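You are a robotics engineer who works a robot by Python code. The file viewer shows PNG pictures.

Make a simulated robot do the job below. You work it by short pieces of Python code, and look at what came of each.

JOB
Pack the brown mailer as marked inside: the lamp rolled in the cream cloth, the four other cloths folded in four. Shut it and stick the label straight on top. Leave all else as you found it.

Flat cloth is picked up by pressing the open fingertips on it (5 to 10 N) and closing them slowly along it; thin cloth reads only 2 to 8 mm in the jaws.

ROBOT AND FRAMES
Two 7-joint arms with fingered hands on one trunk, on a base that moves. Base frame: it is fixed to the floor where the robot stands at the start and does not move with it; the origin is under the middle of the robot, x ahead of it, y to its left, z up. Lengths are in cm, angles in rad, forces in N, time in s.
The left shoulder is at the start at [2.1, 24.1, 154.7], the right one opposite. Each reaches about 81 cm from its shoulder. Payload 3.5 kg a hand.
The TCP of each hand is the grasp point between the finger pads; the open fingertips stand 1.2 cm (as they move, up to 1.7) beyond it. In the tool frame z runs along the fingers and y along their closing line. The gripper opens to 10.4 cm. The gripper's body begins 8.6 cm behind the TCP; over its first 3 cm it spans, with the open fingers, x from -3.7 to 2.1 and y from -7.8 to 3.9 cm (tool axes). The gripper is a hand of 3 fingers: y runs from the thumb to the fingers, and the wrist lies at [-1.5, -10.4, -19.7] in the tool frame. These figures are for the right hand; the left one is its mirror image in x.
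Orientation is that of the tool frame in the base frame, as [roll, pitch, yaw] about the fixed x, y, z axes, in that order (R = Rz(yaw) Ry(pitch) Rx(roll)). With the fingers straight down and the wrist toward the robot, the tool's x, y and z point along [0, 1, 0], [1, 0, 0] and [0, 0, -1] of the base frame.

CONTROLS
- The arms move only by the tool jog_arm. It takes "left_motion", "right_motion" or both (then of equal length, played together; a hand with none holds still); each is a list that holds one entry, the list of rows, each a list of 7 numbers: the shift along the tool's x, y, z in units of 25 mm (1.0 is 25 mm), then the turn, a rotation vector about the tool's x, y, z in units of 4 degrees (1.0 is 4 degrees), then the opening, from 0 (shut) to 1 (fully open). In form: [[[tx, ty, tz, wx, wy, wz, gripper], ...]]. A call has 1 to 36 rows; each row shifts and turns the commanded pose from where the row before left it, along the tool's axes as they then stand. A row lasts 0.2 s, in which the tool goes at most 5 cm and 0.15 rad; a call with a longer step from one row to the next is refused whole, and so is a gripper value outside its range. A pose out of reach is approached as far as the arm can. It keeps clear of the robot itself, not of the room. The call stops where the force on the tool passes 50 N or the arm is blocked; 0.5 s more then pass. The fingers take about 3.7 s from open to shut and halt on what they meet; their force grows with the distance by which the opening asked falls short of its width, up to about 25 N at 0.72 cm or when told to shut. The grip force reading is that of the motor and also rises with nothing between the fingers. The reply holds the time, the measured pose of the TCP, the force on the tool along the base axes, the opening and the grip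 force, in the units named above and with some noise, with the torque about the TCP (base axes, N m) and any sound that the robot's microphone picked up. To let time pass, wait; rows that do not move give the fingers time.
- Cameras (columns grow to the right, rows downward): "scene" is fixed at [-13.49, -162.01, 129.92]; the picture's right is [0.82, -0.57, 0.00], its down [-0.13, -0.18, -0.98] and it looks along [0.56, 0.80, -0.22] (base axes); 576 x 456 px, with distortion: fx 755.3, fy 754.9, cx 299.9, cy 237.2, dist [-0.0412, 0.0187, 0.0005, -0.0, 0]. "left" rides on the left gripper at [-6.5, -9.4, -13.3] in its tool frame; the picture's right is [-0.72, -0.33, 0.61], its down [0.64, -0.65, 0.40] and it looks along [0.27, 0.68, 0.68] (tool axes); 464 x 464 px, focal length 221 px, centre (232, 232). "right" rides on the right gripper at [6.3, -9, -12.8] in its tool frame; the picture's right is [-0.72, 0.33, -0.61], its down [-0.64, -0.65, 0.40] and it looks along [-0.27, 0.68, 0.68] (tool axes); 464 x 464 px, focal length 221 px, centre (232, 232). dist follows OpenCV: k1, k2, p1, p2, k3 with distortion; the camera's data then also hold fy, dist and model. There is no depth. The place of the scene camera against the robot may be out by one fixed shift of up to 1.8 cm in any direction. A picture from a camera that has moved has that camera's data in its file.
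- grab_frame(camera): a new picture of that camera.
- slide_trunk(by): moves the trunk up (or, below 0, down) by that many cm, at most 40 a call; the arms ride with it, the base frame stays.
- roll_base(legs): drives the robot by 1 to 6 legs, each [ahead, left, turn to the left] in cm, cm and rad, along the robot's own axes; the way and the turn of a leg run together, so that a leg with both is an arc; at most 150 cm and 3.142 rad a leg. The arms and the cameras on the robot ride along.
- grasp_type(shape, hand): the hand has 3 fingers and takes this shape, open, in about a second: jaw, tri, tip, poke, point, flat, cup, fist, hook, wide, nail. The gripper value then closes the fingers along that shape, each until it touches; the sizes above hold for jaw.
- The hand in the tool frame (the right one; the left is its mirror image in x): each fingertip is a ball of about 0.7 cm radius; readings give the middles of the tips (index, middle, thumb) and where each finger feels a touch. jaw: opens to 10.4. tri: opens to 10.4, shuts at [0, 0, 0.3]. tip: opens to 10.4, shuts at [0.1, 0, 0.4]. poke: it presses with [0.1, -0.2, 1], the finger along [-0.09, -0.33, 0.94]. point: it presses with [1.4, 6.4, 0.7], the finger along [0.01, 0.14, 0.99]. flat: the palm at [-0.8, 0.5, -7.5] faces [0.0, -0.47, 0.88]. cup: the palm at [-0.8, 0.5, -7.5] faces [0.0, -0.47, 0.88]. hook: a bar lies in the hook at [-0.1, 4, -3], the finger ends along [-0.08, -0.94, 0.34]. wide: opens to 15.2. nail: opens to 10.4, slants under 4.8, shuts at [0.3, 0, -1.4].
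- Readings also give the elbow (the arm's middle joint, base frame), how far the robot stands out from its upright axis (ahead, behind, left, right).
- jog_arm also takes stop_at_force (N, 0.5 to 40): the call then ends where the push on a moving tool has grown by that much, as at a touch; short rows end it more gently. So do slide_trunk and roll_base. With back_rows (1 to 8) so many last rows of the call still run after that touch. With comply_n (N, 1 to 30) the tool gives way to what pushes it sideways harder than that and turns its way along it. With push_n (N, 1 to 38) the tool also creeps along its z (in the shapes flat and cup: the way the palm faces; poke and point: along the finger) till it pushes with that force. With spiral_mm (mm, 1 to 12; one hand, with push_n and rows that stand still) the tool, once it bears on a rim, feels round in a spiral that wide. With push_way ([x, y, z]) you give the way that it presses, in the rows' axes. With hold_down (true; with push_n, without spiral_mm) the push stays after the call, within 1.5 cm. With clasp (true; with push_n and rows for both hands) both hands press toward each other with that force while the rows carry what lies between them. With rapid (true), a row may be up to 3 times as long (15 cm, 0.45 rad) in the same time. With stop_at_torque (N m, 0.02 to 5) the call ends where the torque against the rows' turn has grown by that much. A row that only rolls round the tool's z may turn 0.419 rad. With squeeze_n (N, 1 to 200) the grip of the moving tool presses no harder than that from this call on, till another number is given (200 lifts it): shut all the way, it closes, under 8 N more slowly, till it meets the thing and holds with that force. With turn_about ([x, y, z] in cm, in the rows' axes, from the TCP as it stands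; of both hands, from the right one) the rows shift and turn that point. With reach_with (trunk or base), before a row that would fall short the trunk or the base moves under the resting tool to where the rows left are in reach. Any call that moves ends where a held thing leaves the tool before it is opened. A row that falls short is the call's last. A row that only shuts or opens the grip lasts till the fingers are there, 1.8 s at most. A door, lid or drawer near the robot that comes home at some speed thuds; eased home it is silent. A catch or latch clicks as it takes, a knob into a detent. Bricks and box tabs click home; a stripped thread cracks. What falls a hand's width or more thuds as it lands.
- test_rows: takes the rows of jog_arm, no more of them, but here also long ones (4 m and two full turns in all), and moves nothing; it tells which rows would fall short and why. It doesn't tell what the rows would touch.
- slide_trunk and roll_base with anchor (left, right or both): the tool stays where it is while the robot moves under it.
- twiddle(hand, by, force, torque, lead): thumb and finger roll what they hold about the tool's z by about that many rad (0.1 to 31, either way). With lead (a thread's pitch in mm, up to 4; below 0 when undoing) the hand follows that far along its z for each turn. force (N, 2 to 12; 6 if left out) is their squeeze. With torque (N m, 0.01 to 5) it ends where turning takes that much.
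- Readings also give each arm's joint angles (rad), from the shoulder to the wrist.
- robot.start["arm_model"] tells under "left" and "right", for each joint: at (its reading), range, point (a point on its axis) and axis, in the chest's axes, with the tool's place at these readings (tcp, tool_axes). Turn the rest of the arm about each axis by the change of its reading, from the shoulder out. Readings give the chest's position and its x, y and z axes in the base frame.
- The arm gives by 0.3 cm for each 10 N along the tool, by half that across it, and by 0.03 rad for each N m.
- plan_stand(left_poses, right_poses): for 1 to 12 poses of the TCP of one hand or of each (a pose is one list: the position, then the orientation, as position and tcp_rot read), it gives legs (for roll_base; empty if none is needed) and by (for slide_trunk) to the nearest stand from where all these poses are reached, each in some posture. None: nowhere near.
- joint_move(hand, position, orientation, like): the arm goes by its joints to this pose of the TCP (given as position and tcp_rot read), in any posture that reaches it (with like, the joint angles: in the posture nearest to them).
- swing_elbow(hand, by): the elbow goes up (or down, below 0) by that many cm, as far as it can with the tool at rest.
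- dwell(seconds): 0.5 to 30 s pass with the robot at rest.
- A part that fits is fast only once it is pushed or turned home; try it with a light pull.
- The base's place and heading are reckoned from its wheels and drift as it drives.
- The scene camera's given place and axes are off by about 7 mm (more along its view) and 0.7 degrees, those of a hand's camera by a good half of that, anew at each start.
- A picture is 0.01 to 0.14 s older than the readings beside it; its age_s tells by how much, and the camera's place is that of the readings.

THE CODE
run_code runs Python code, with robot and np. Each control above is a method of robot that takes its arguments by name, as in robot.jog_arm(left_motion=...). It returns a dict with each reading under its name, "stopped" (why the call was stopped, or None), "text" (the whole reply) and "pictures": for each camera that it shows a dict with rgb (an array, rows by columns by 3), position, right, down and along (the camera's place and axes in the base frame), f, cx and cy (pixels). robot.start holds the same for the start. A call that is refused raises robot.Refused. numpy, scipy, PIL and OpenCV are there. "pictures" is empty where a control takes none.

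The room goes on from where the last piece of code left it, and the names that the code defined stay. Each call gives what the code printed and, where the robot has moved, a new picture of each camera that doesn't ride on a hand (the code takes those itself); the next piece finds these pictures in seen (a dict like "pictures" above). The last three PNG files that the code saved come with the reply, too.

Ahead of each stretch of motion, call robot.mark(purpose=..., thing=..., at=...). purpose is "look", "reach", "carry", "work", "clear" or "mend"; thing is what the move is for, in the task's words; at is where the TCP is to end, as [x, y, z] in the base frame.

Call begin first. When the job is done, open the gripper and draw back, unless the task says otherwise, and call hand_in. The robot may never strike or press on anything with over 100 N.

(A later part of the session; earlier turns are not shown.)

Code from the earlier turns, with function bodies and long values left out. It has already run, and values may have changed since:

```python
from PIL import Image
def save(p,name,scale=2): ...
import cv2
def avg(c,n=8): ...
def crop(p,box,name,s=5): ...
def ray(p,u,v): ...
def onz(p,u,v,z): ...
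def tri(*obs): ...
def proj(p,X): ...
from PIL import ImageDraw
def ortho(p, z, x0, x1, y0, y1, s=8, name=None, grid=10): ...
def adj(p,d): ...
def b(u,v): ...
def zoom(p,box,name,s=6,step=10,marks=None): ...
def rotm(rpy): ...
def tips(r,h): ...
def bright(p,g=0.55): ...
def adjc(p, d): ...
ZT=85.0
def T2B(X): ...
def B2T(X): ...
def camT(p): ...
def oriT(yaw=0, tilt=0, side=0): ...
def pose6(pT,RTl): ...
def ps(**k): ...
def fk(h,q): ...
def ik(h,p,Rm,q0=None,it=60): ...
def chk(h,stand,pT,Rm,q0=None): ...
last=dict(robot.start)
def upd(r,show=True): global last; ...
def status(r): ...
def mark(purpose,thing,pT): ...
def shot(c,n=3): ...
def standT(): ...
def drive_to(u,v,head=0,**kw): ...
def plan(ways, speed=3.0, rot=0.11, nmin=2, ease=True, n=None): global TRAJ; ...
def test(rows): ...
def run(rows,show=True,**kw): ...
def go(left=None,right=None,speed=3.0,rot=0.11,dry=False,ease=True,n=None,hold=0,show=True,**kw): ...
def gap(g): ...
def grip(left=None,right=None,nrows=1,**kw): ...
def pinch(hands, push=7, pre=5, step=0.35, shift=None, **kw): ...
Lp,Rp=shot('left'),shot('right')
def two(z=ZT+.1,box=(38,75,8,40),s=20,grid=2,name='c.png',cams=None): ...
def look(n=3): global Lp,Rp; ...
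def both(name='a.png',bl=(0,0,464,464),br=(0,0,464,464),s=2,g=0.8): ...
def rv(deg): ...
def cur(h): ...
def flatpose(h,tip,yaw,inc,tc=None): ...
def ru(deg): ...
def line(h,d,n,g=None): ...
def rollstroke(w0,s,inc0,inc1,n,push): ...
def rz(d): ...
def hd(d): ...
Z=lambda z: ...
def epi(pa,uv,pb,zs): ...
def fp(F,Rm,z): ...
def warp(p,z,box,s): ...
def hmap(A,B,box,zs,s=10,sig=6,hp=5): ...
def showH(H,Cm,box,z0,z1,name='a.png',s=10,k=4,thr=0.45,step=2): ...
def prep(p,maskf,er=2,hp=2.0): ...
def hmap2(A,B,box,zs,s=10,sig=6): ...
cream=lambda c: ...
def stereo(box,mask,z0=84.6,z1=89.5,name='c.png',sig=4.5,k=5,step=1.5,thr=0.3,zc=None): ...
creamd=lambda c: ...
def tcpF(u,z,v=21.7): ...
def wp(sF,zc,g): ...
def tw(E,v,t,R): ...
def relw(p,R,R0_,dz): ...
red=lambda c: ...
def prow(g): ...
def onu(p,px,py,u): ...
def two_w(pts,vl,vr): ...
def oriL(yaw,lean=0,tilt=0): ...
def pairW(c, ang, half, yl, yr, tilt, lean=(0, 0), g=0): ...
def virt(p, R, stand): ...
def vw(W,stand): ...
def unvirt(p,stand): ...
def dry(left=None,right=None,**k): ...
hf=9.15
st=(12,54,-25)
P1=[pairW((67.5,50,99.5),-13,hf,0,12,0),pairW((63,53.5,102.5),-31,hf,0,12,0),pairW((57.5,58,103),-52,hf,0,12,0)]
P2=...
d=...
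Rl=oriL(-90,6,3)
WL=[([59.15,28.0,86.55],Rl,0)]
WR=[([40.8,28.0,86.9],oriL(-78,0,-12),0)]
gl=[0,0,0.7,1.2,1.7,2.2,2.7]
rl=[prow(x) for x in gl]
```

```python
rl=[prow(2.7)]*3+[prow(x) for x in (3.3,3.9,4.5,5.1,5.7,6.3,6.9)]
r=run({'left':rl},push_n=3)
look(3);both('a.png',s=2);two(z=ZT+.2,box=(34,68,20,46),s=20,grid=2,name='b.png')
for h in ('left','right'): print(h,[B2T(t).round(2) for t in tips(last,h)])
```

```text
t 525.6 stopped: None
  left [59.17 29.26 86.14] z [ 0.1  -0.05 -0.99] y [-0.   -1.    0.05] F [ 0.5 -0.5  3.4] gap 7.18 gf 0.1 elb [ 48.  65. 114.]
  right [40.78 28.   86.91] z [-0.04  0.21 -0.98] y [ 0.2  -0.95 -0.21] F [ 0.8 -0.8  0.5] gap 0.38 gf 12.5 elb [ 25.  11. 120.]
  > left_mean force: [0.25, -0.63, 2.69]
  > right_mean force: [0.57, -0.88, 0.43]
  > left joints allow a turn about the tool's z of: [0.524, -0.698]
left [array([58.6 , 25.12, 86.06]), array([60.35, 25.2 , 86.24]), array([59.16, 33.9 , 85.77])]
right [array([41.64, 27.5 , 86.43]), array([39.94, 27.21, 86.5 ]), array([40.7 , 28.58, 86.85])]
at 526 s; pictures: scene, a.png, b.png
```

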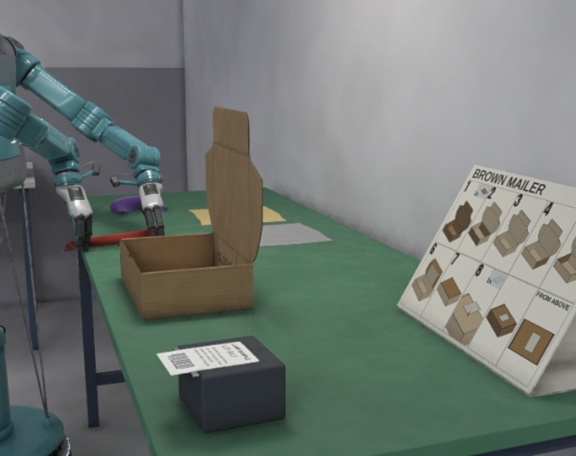

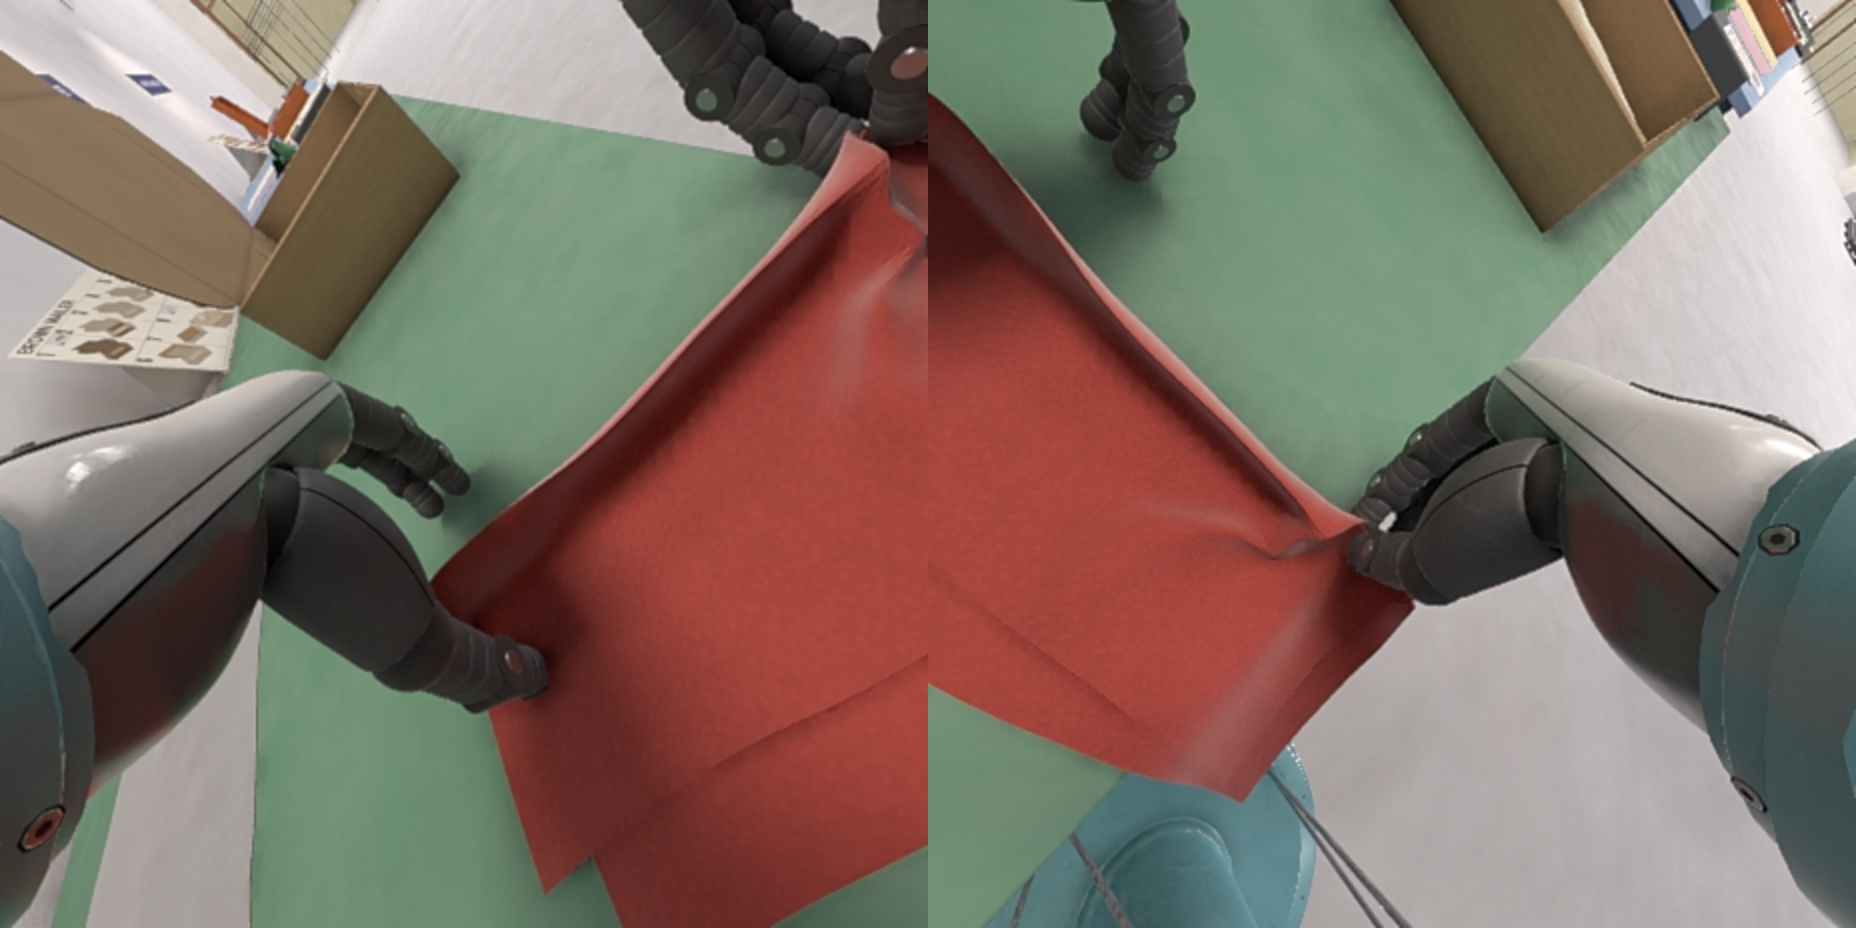

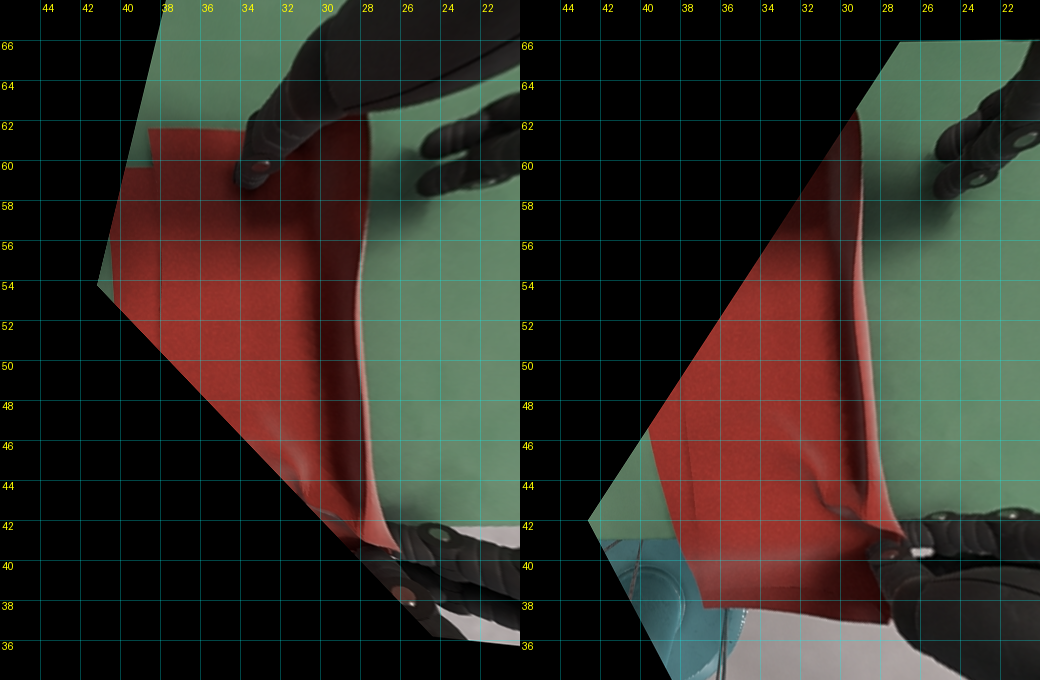

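```python
mark('clear','red cloth',[35,32,91])
r=go(right=[([40.8,27.6,87.2],oriL(-78,0,-12),gap(2.4))],n=5,ease=False,hold=1,show=False)
Rl=oriL(-90,4,3)
WL=[([59,29.5,90.5],Rl,gap(6.5)),([54,33.5,90.5],Rl,gap(3)),([51,35.3,88.5],Rl,gap(1.5)),([50.8,35.3,86.45],Rl,gap(1.5))]
WR=[([40.3,27.6,91],oriL(-70,0,-8),gap(2.6)),([37.5,29,92],oriT(-40,10),gap(3.5)),([35,31,91],oriT(-12,25),gap(4.5)),([33.8,32,89],oriT(0,33),gap(5))]
d=dry(WL,WR);print(d)
if d=='OK':
    mark('reach','red cloth',[50.8,35.3,86.45])
    r=go(left=WL,right=WR,speed=2.5)
    look(3);both('a.png',s=2);two(z=ZT+.2,box=(34,68,20,46),s=20,grid=2,name='b.png')
    Sp=shot('scene',8);zoom(bright(Sp,.8),(40,205,170,265),'c.png',s=10,step=10)
```

```text
OK
t 530.8 stopped: None
  left [50.74 35.29 86.49] z [ 0.07 -0.06 -1.  ] y [-0.01 -1.    0.06] F [ 0.1 -0.2  0.1] gap 1.64 gf 0.0 elb [ 47.  74. 111.]
  right [33.78 31.97 88.93] z [ 0.54 -0.01 -0.84] y [0.84 0.   0.54] F [ 0.4  0.  -0.6] gap 4.84 gf 0.0 elb [ 18.   8. 116.]
  > left joints allow a turn about the tool's z of: [1.571, -1.571]
  > right joints allow a turn about the tool's z of: [0.873, -1.745]
at 531 s; pictures: scene, a.png, b.png, c.png
```

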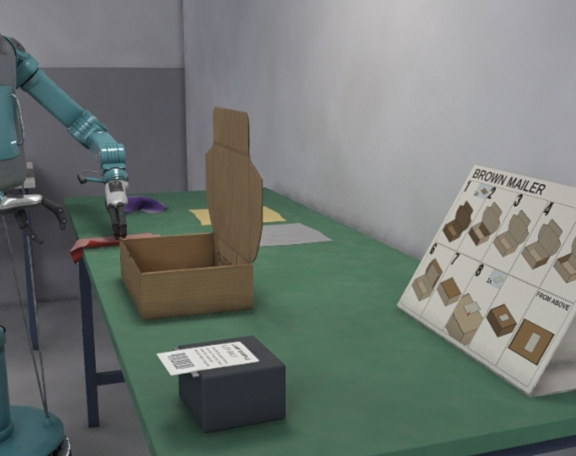

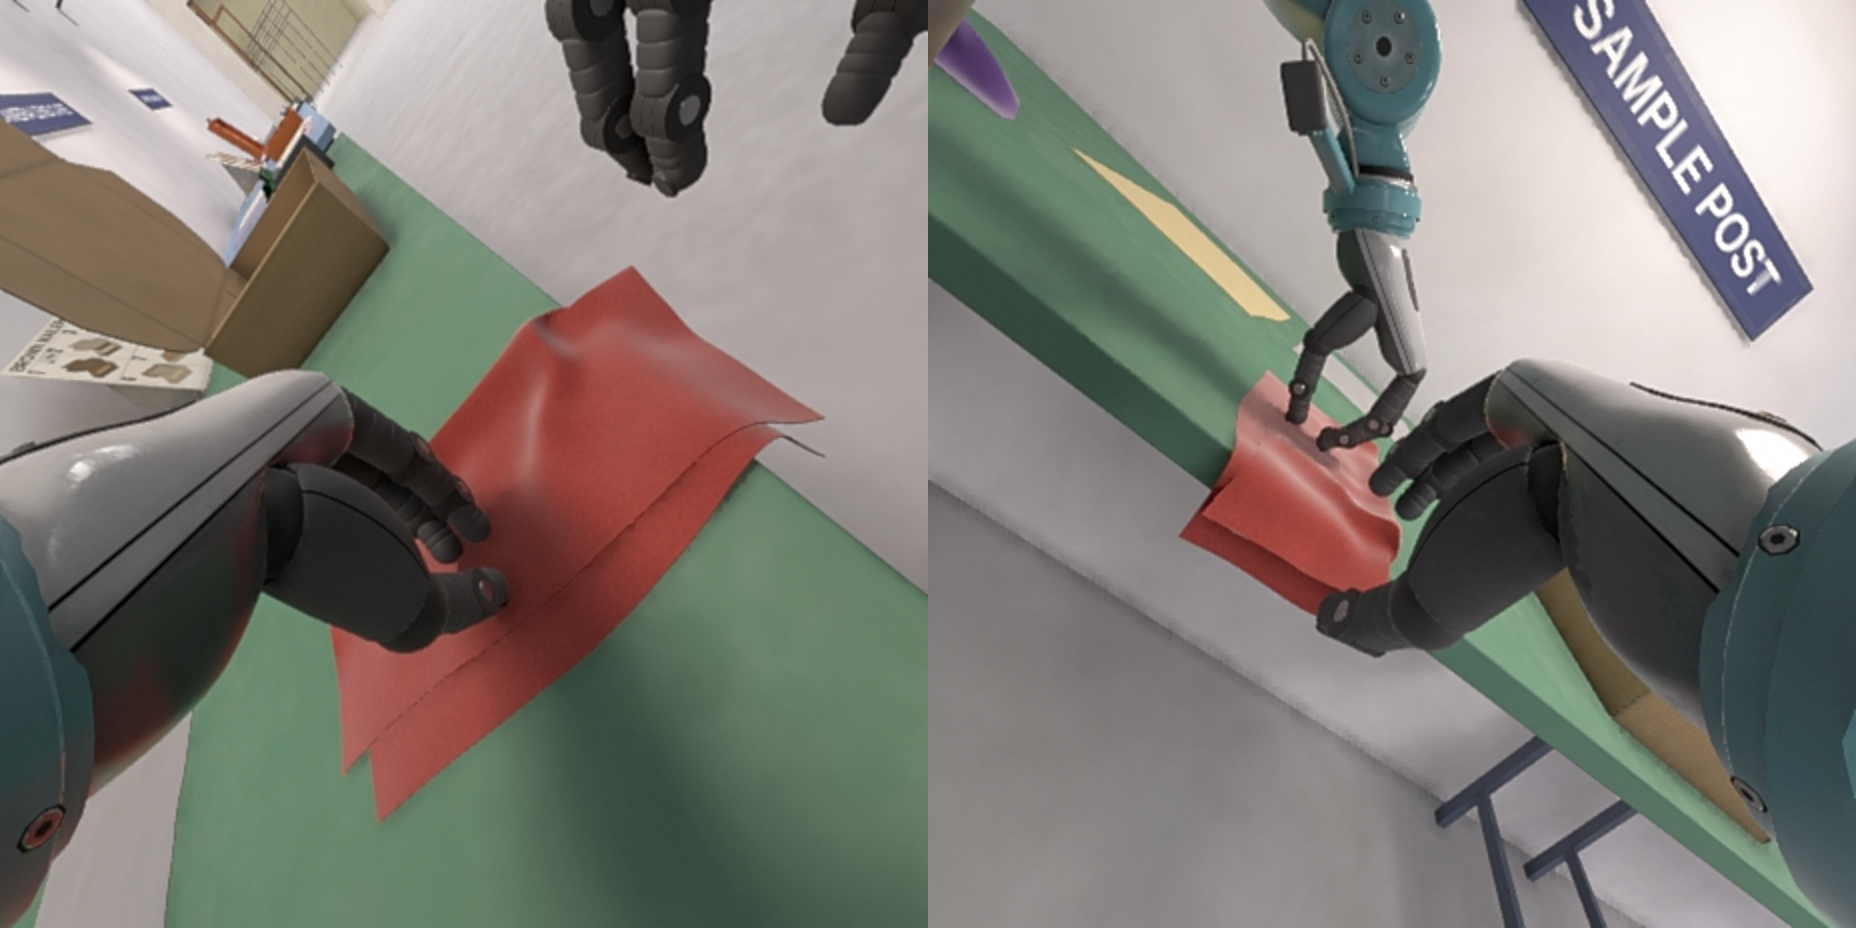

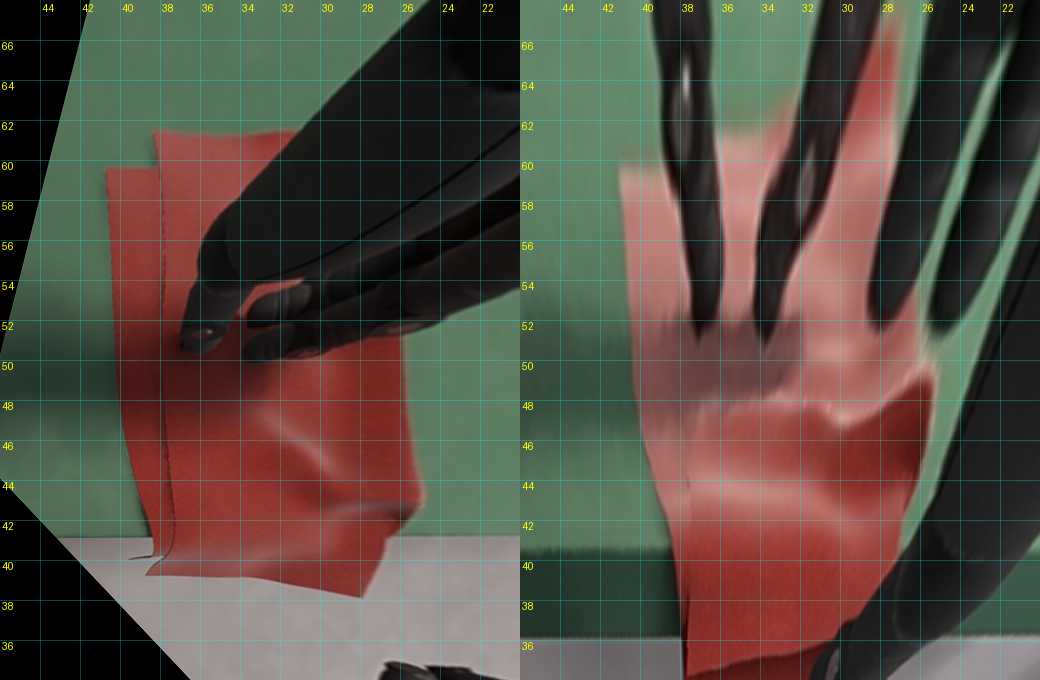

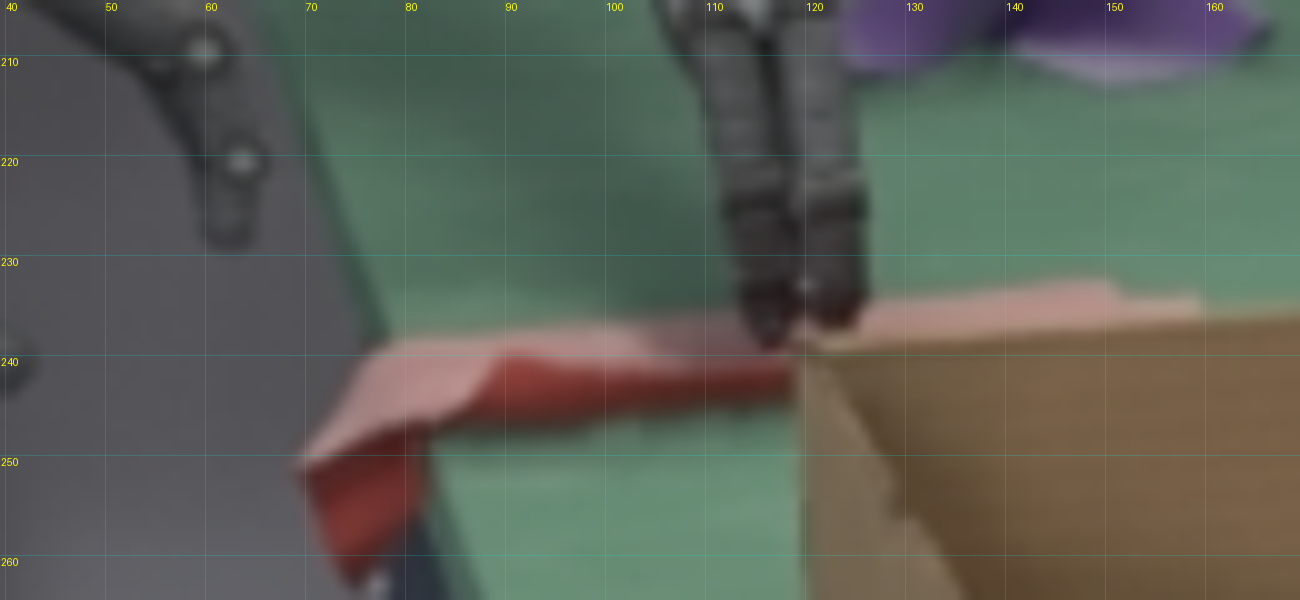

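```python
print('top hem corner',tri((Lp,412,209),(Rp,136,257.5)))
print('bot hem corner',tri((Lp,412.5,228.5),(Rp,126,268)))
print('fold corner',tri((Lp,316,133),(Sp,69,251)))
print('scene low pt',[ (lambda o,d:(o+d*(v-o[1])/d[1]).round(1))(*ray(Sp,75,263)) for v in (28,31,34,38)])
for v in (28,32,36): print('edge proj',v,proj(Sp,np.array([[41.1,v,85.]])).round(1))
zoom(bright(Rp,.7),(110,220,250,340),'a.png',s=8,step=10)
# epipolar: points on the bottom hem in the right picture, for several depths
for px in ((150,283),(170,294),(190,305)):
    o,d=ray(Rp,*px);print(px,[(o+d*(u-o[0])/d[0]).round(1) for u in (38.5,39.5,40.5)])
for px in ((150,267),(180,280),(200,294)):
    o,d=ray(Rp,*px);print('top',px,[(o+d*(u-o[0])/d[0]).round(1) for u in (37.5,38.5,39.5)])
```

```text
top hem corner (array([38.5 , 37.47, 82.45]), [0.02, 0.02])
bot hem corner (array([39.02, 37.57, 80.43]), [0.07, 0.07])
fold corner (array([37.88, 27.19, 84.51]), [0.04, 0.04])
scene low pt [array([39.1, 28. , 81.2]), array([39.3, 31. , 80.4]), array([39.4, 34. , 79.7]), array([39.6, 38. , 78.7])]
edge proj 28 [[ 82.4 247.4]]
edge proj 32 [[ 81.2 243.9]]
edge proj 36 [[ 80.1 240.6]]
(150, 283) [array([38.5, 34.7, 81. ]), array([39.5, 34.5, 80.3]), array([40.5, 34.4, 79.6])]
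(170, 294) [array([38.5, 32.4, 81.3]), array([39.5, 32.1, 80.6]), array([40.5, 31.8, 80. ])]
(190, 305) [array([38.5, 29.9, 81.7]), array([39.5, 29.5, 81. ]), array([40.5, 29.1, 80.3])]
top (150, 267) [array([37.5, 36. , 83.1]), array([38.5, 35.8, 82.5]), array([39.5, 35.7, 81.9])]
top (180, 280) [array([37.5, 32.9, 83.9]), array([38.5, 32.7, 83.3]), array([39.5, 32.4, 82.8])]
top (200, 294) [array([37.5, 30.4, 84. ]), array([38.5, 30. , 83.4]), array([39.5, 29.6, 82.9])]
at 531 s; pictures: a.png
```

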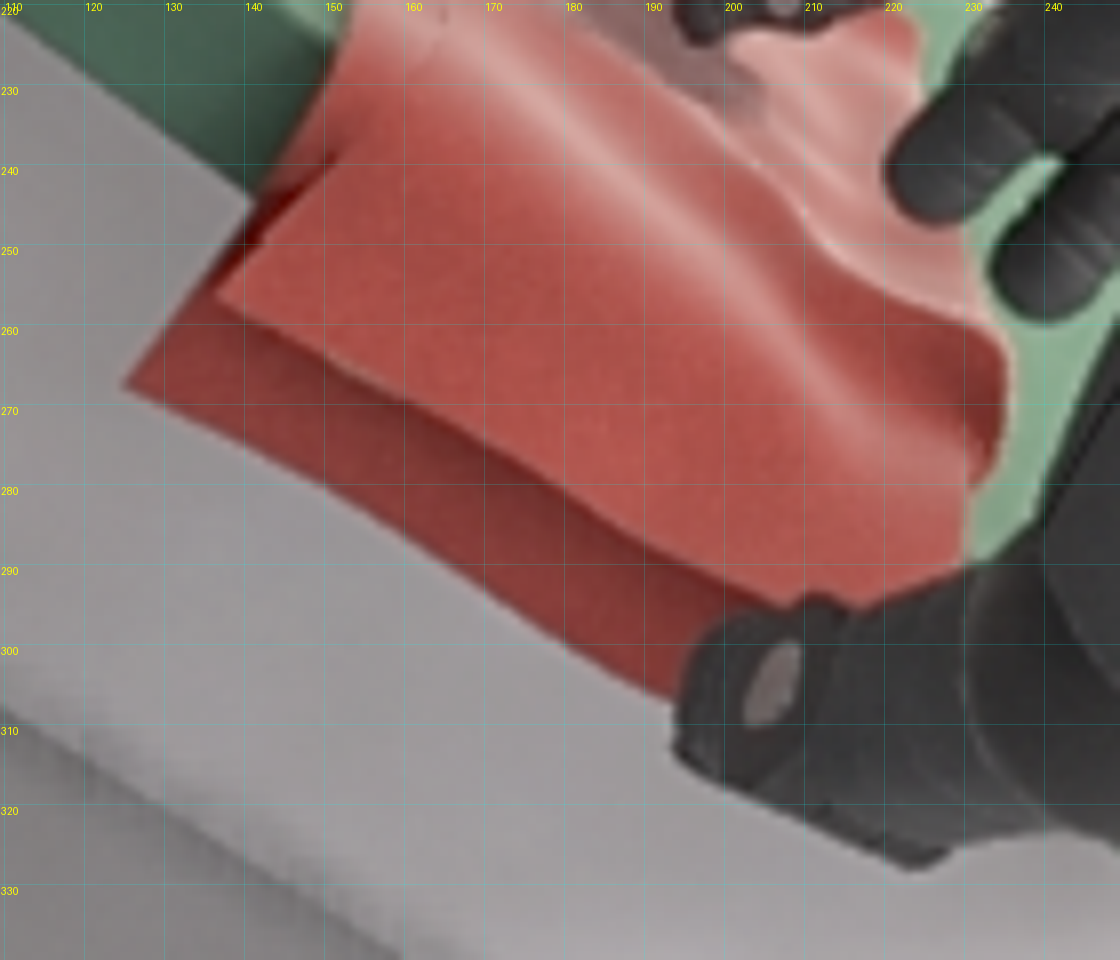

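```python
mark('work','red cloth',[52.4,33.7,86.2])
Rl=oriL(-90,3,0)
r=go(left=[([50.7,34.6,88.3],Rl,gap(4)),([50.4,33.7,88.3],Rl,gap(9.2)),([50.4,33.7,86.5],Rl,gap(9.6))],speed=2,show=False)
rl=[prow(9.6)]*3+[[0.2,0,0,0,0,0,gap(9.6)]]*4+[prow(9.6)]
r=run({'left':rl},push_n=4)
look(3);both('a.png',s=2);two(z=ZT+.2,box=(34,68,20,46),s=20,grid=2,name='b.png')
Sp=shot('scene',8);zoom(bright(Sp,.8),(40,205,170,265),'c.png',s=10,step=10)
for h in ('left','right'): print(h,[B2T(t).round(2) for t in tips(last,h)])
```

```text
t 537.1 stopped: None
  left [52.46 33.69 85.98] z [ 0.06 -0.01 -1.  ] y [-0.   -1.    0.01] F [-0.4  0.1  3.1] gap 9.67 gf 0.1 elb [ 47.  71. 112.]
  right [33.77 31.99 88.95] z [ 0.54 -0.   -0.84] y [0.84 0.   0.54] F [ 0.7 -0.  -0.4] gap 4.84 gf 0.2 elb [ 19.   8. 116.]
  > left joints allow a turn about the tool's z of: [1.047, -1.571]
left [array([51.85, 28.23, 85.76]), array([53.63, 28.06, 85.83]), array([52.5 , 39.2 , 85.79])]
right [array([36.65, 32.65, 90.33]), array([36.72, 30.9 , 90.27]), array([31.19, 31.98, 86.91])]
at 537 s; pictures: scene, a.png, b.png, c.png
```

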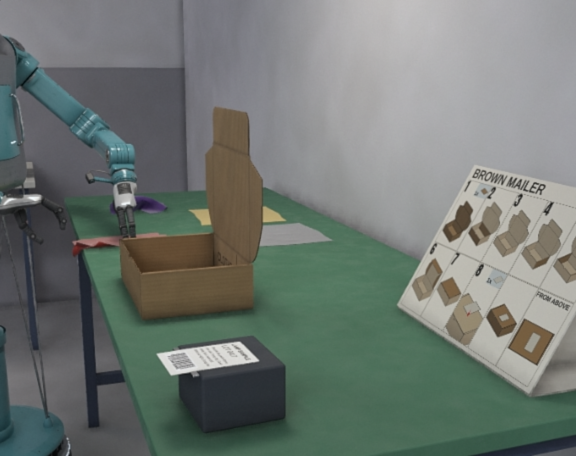

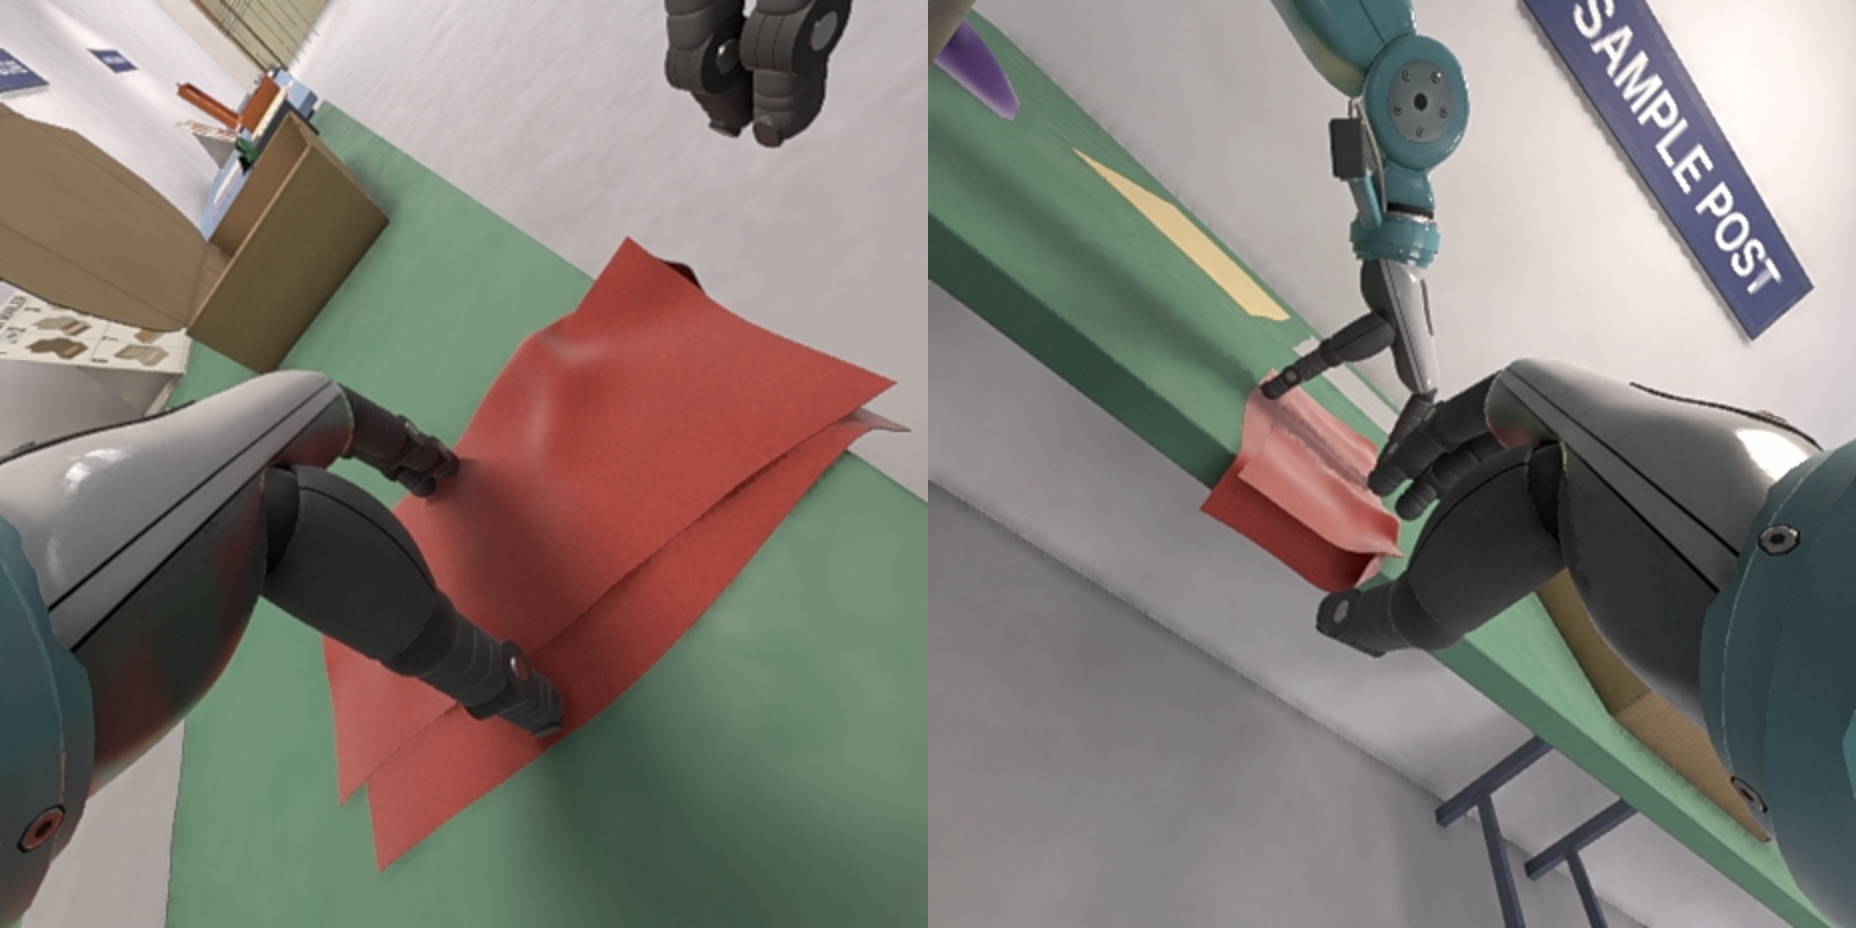

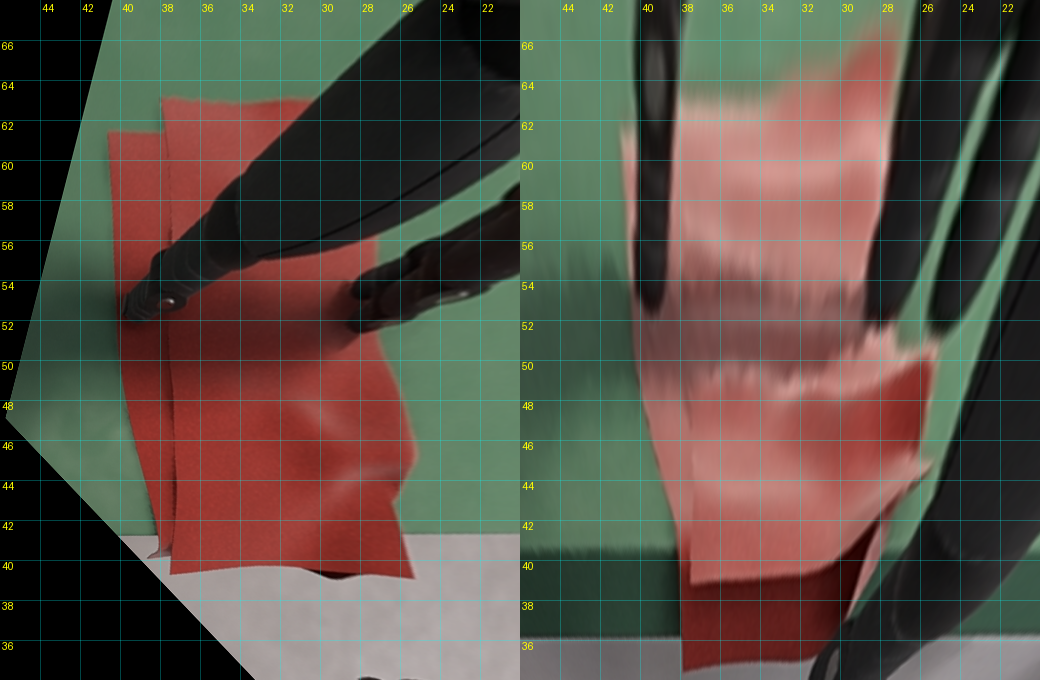

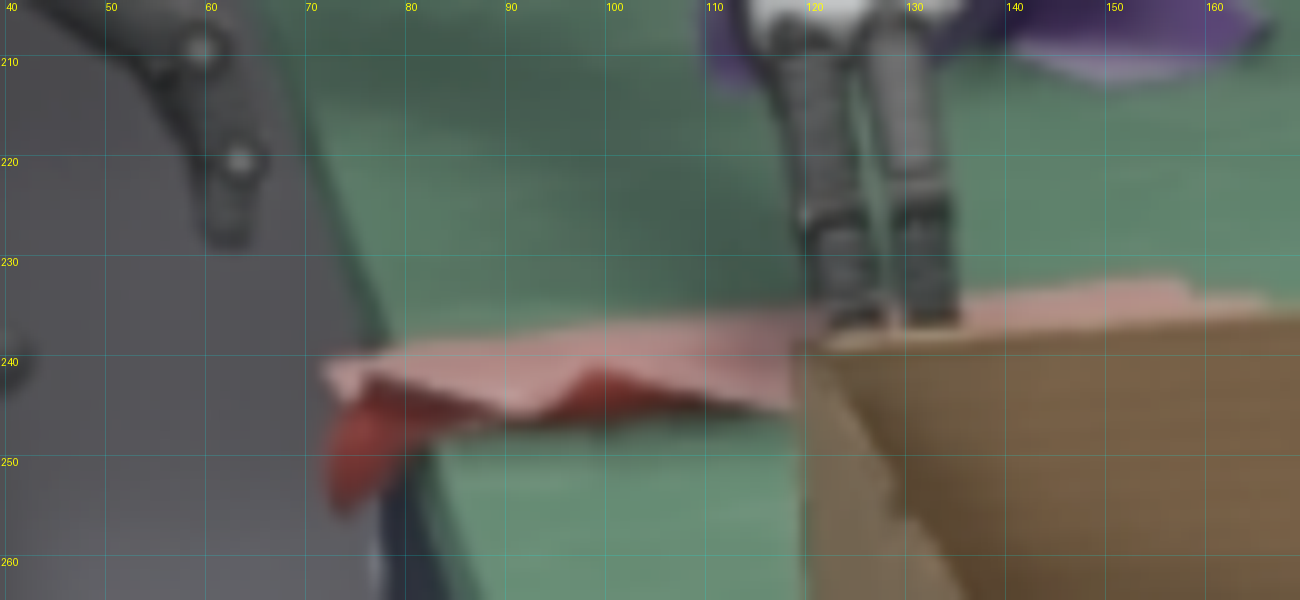

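```python
print('top hem corner',tri((Lp,448,191),(Rp,(1238-928)/2,473/2)))
print('bot hem corner',tri((Lp,455.5,215),(Rp,(1200-928)/2,509/2)))
print('fold corner',tri((Lp,313.5,118.5),(Rp,(1404-928)/2,557/2)))
print('bot low',tri((Lp,344,132),(Rp,(1345-928)/2,592/2)),[ (lambda o,d:(o+d*(v-o[1])/d[1]).round(1))(*ray(Sp,74,256)) for v in (29,31,34,38)])
zoom(bright(Rp,.7),(120,220,250,320),'a.png',s=8,step=10)
# side view of the left hand from the right camera, projected on its own mid-plane u=52.5
def side(p,u,v0,v1,z0,z1,s=30,name='b.png'):
    vs=np.arange(v1,v0,-1/s);zs=np.arange(z1,z0,-1/s);Z,V=np.meshgrid(zs,vs,indexing='ij')
    uv=proj(p,np.stack([np.full(Z.size,u),V.ravel(),Z.ravel()],1))
    im=Image.fromarray(cv2.remap(p['rgb'],uv[:,0].reshape(Z.shape).astype(np.float32),uv[:,1].reshape(Z.shape).astype(np.float32),cv2.INTER_CUBIC));d=ImageDraw.Draw(im,'RGBA')
    for z in range(int(z0)+1,int(z1)+1,2): d.line([(0,(z1-z)*s),(im.width,(z1-z)*s)],fill=(0,255,255,70));d.text((2,(z1-z)*s),str(z),fill=(255,255,0))
    for v in range(int(v0)+1,int(v1)+1,2): d.line([((v1-v)*s,0),((v1-v)*s,im.height)],fill=(0,255,255,70));d.text(((v1-v)*s+2,2),str(v),fill=(255,255,0))
    im.save(name)
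side(bright(Rp,.7),52.5,24,46,83,102)
for tl in (55,62,70):
    Rr=oriT(0,tl);print(tl,dry(right=[([35,32.5,84],Rr,gap(4.5)),([40,32.5,84],Rr,gap(4.5))]))
```

```text
top hem corner (array([39.26, 37.5 , 85.1 ]), [0.0, 0.0])
bot hem corner (array([39.11, 37.74, 82.33]), [0.04, 0.04])
fold corner (array([39.87, 27.66, 86.99]), [0.03, 0.03])
bot low (array([38.64, 28.8 , 84.09]), [0.44, 0.44]) [array([39. , 29. , 82.7]), array([39.1, 31. , 82.3]), array([39.3, 34. , 81.5]), array([39.5, 38. , 80.6])]
55 OK
62 OK
70 OK
at 537 s; pictures: scene, a.png, b.png
```

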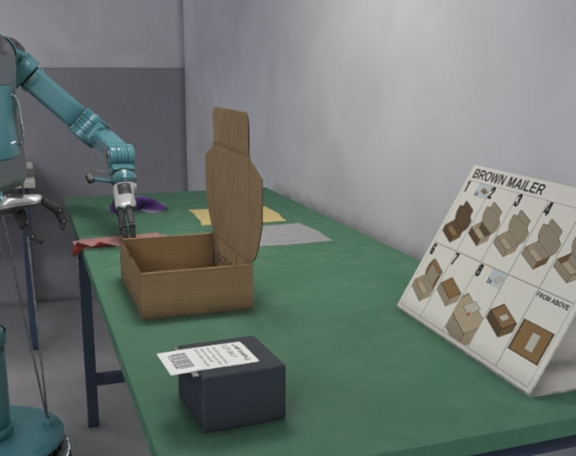

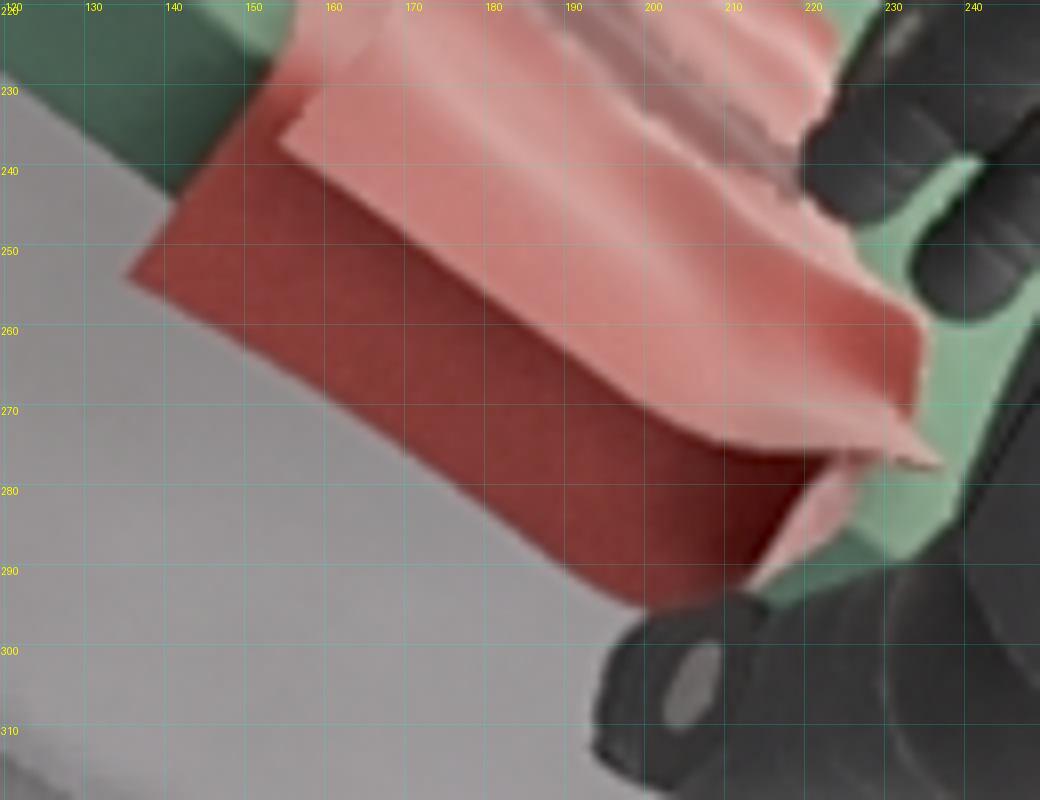

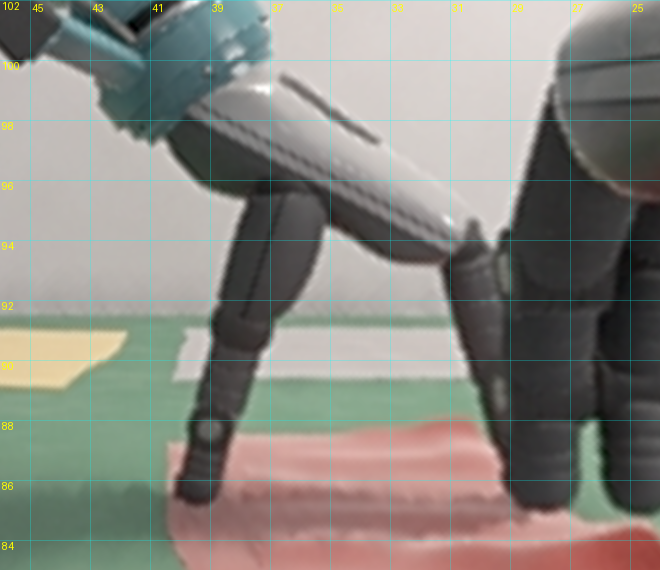

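```python
def thumbW(u,v,z,tilt,g,yaw=0):
    R_=oriT(yaw,tilt);return (list(np.array([u,v,z])-R_@np.array([0,-(g/2+0.85),0.3])),R_,gap(g))
vA=32.9
WA=[thumbW(35.0,vA,81.6,62,5.6),thumbW(37.6,vA,80.7,72,5.6),thumbW(39.8,vA,81.2,72,5.6),thumbW(39.5,vA,82.5,70,5.2),thumbW(39.3,vA,83.6,68,4.6),thumbW(39.9,vA,84.8,62,3.8),thumbW(40.65,vA,85.85,55,3.0)]
print(dry(right=WA,speed=1.2,rot=.1))
def arcW(c,rad,phis,tilts,vs): return [([c[0]-rad*np.cos(np.radians(f)),v,c[1]+rad*np.sin(np.radians(f))],oriT(0,t),0) for f,t,v in zip(phis,tilts,vs)]
for te in (-22,-15):
    F=arcW((50.6,85.6),8.9,(25,50,90,130),(50,38,5,-12),(vA,vA,33.4,33.8))+[([60.2,34,87.6],oriT(0,te),0)]
    print(te,dry(right=WA[-1:]+F,speed=3,rot=.14))
mark('reach','red cloth',WA[-1][0])
r=go(right=WA[:3],speed=1.6,rot=.1)
look(3);both('a.png',s=2);Sp=shot('scene',8);zoom(bright(Sp,.8),(30,215,130,280),'c.png',s=12,step=10)
print([B2T(t).round(2) for t in tips(last,'right')])
```

```text
OK
-22 right hand would fall short: row 20, 21, 22 (row 20: the arm would meet the other arm; short by 2.0 cm and 0.07 rad; the last pose is in reach with the trunk moved by -10.0 cm; with reach_with the robot looks for a place from which the rows are in reach)
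right 
-15 right hand would fall short: row 20, 21, 22 (row 20: the arm would meet the other arm; short by 1.9 cm and 0.017 rad; the last pose is in reach with the trunk moved by -5.0 cm; with reach_with the robot looks for a place from which the rows are in reach)
right 
t 539.8 stopped: None
  left [52.54 33.65 85.95] z [ 0.06 -0.01 -1.  ] y [-0.   -1.    0.01] F [0.3 0.8 4. ] gap 9.55 gf 0.0 elb [ 47.  71. 112.]
  right [40.75 32.93 84.88] z [ 0.95 -0.   -0.3 ] y [0.3  0.   0.95] F [0.1 0.5 0.3] gap 5.49 gf 0.1 elb [ 13.  19. 105.]
  > right joints allow a turn about the tool's z of: [0.698, -4.712]
[array([42.14, 33.53, 88.11]), array([42.18, 31.84, 88.03]), array([40.02, 32.96, 81.38])]
at 540 s; pictures: scene, a.png, c.png
```

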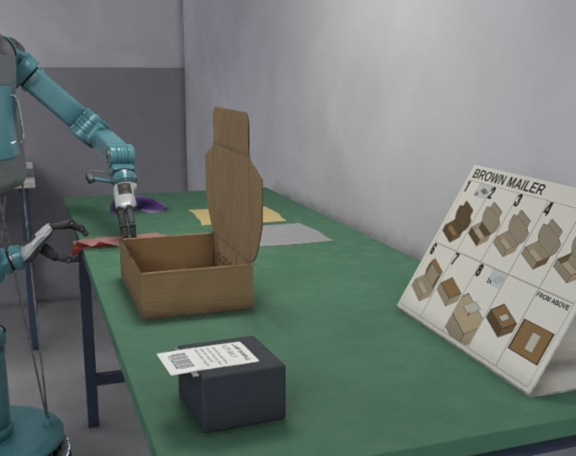

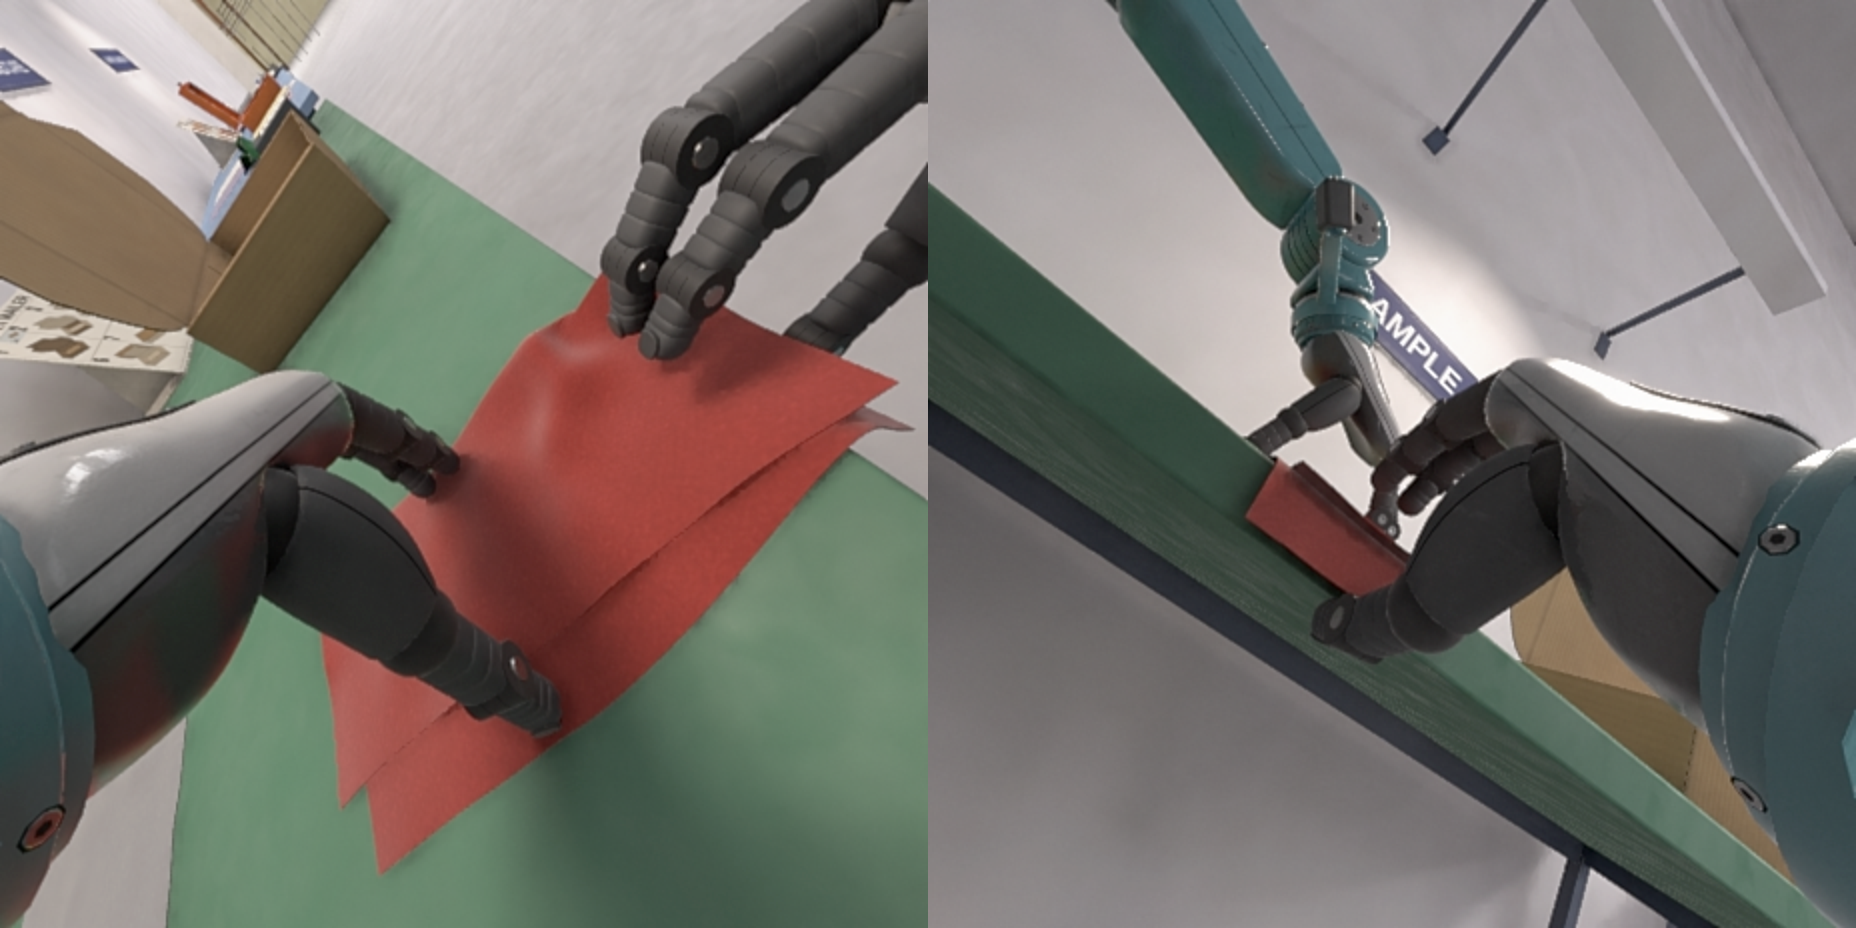

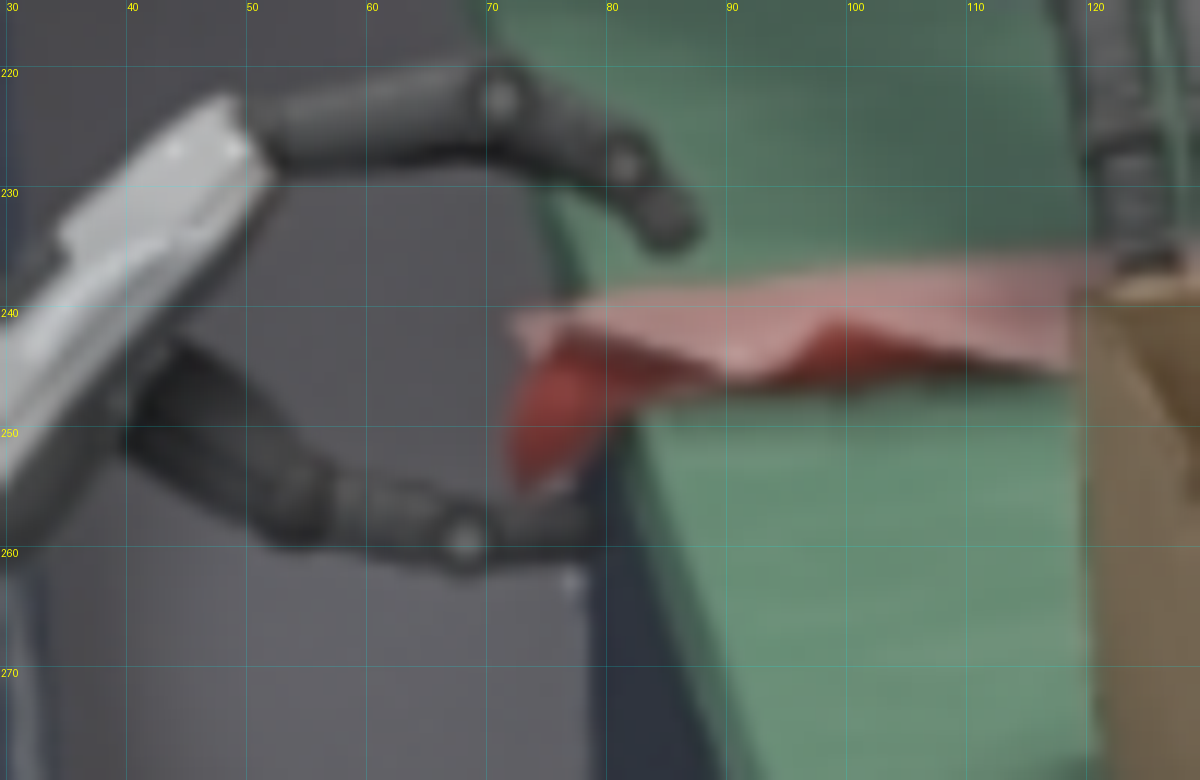

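```python
mark('work','red cloth',WA[-1][0])
r=go(right=WA[3:],speed=0.8,rot=.06)
look(3);both('a.png',s=2);Sp=shot('scene',8);zoom(bright(Sp,.8),(30,205,130,270),'c.png',s=12,step=10)
print([B2T(t).round(2) for t in tips(last,'right')])
```

```text
t 542.2 stopped: None
  left [52.53 33.66 85.92] z [ 0.06 -0.01 -1.  ] y [-0.   -1.    0.01] F [-0.2  0.4  3.9] gap 9.45 gf 0.1 elb [ 47.  71. 112.]
  right [41.75 32.8  87.81] z [ 0.81  0.   -0.58] y [ 0.58 -0.    0.81] F [0.3 0.7 0. ] gap 3.0 gf 0.1 elb [ 12.  12. 109.]
  > right joints allow a turn about the tool's z of: [2.793, -4.887]
[array([42.86, 33.38, 88.99]), array([43.18, 31.62, 89.42]), array([40.88, 32.94, 86.48])]
at 543 s; pictures: scene, a.png, c.png
```

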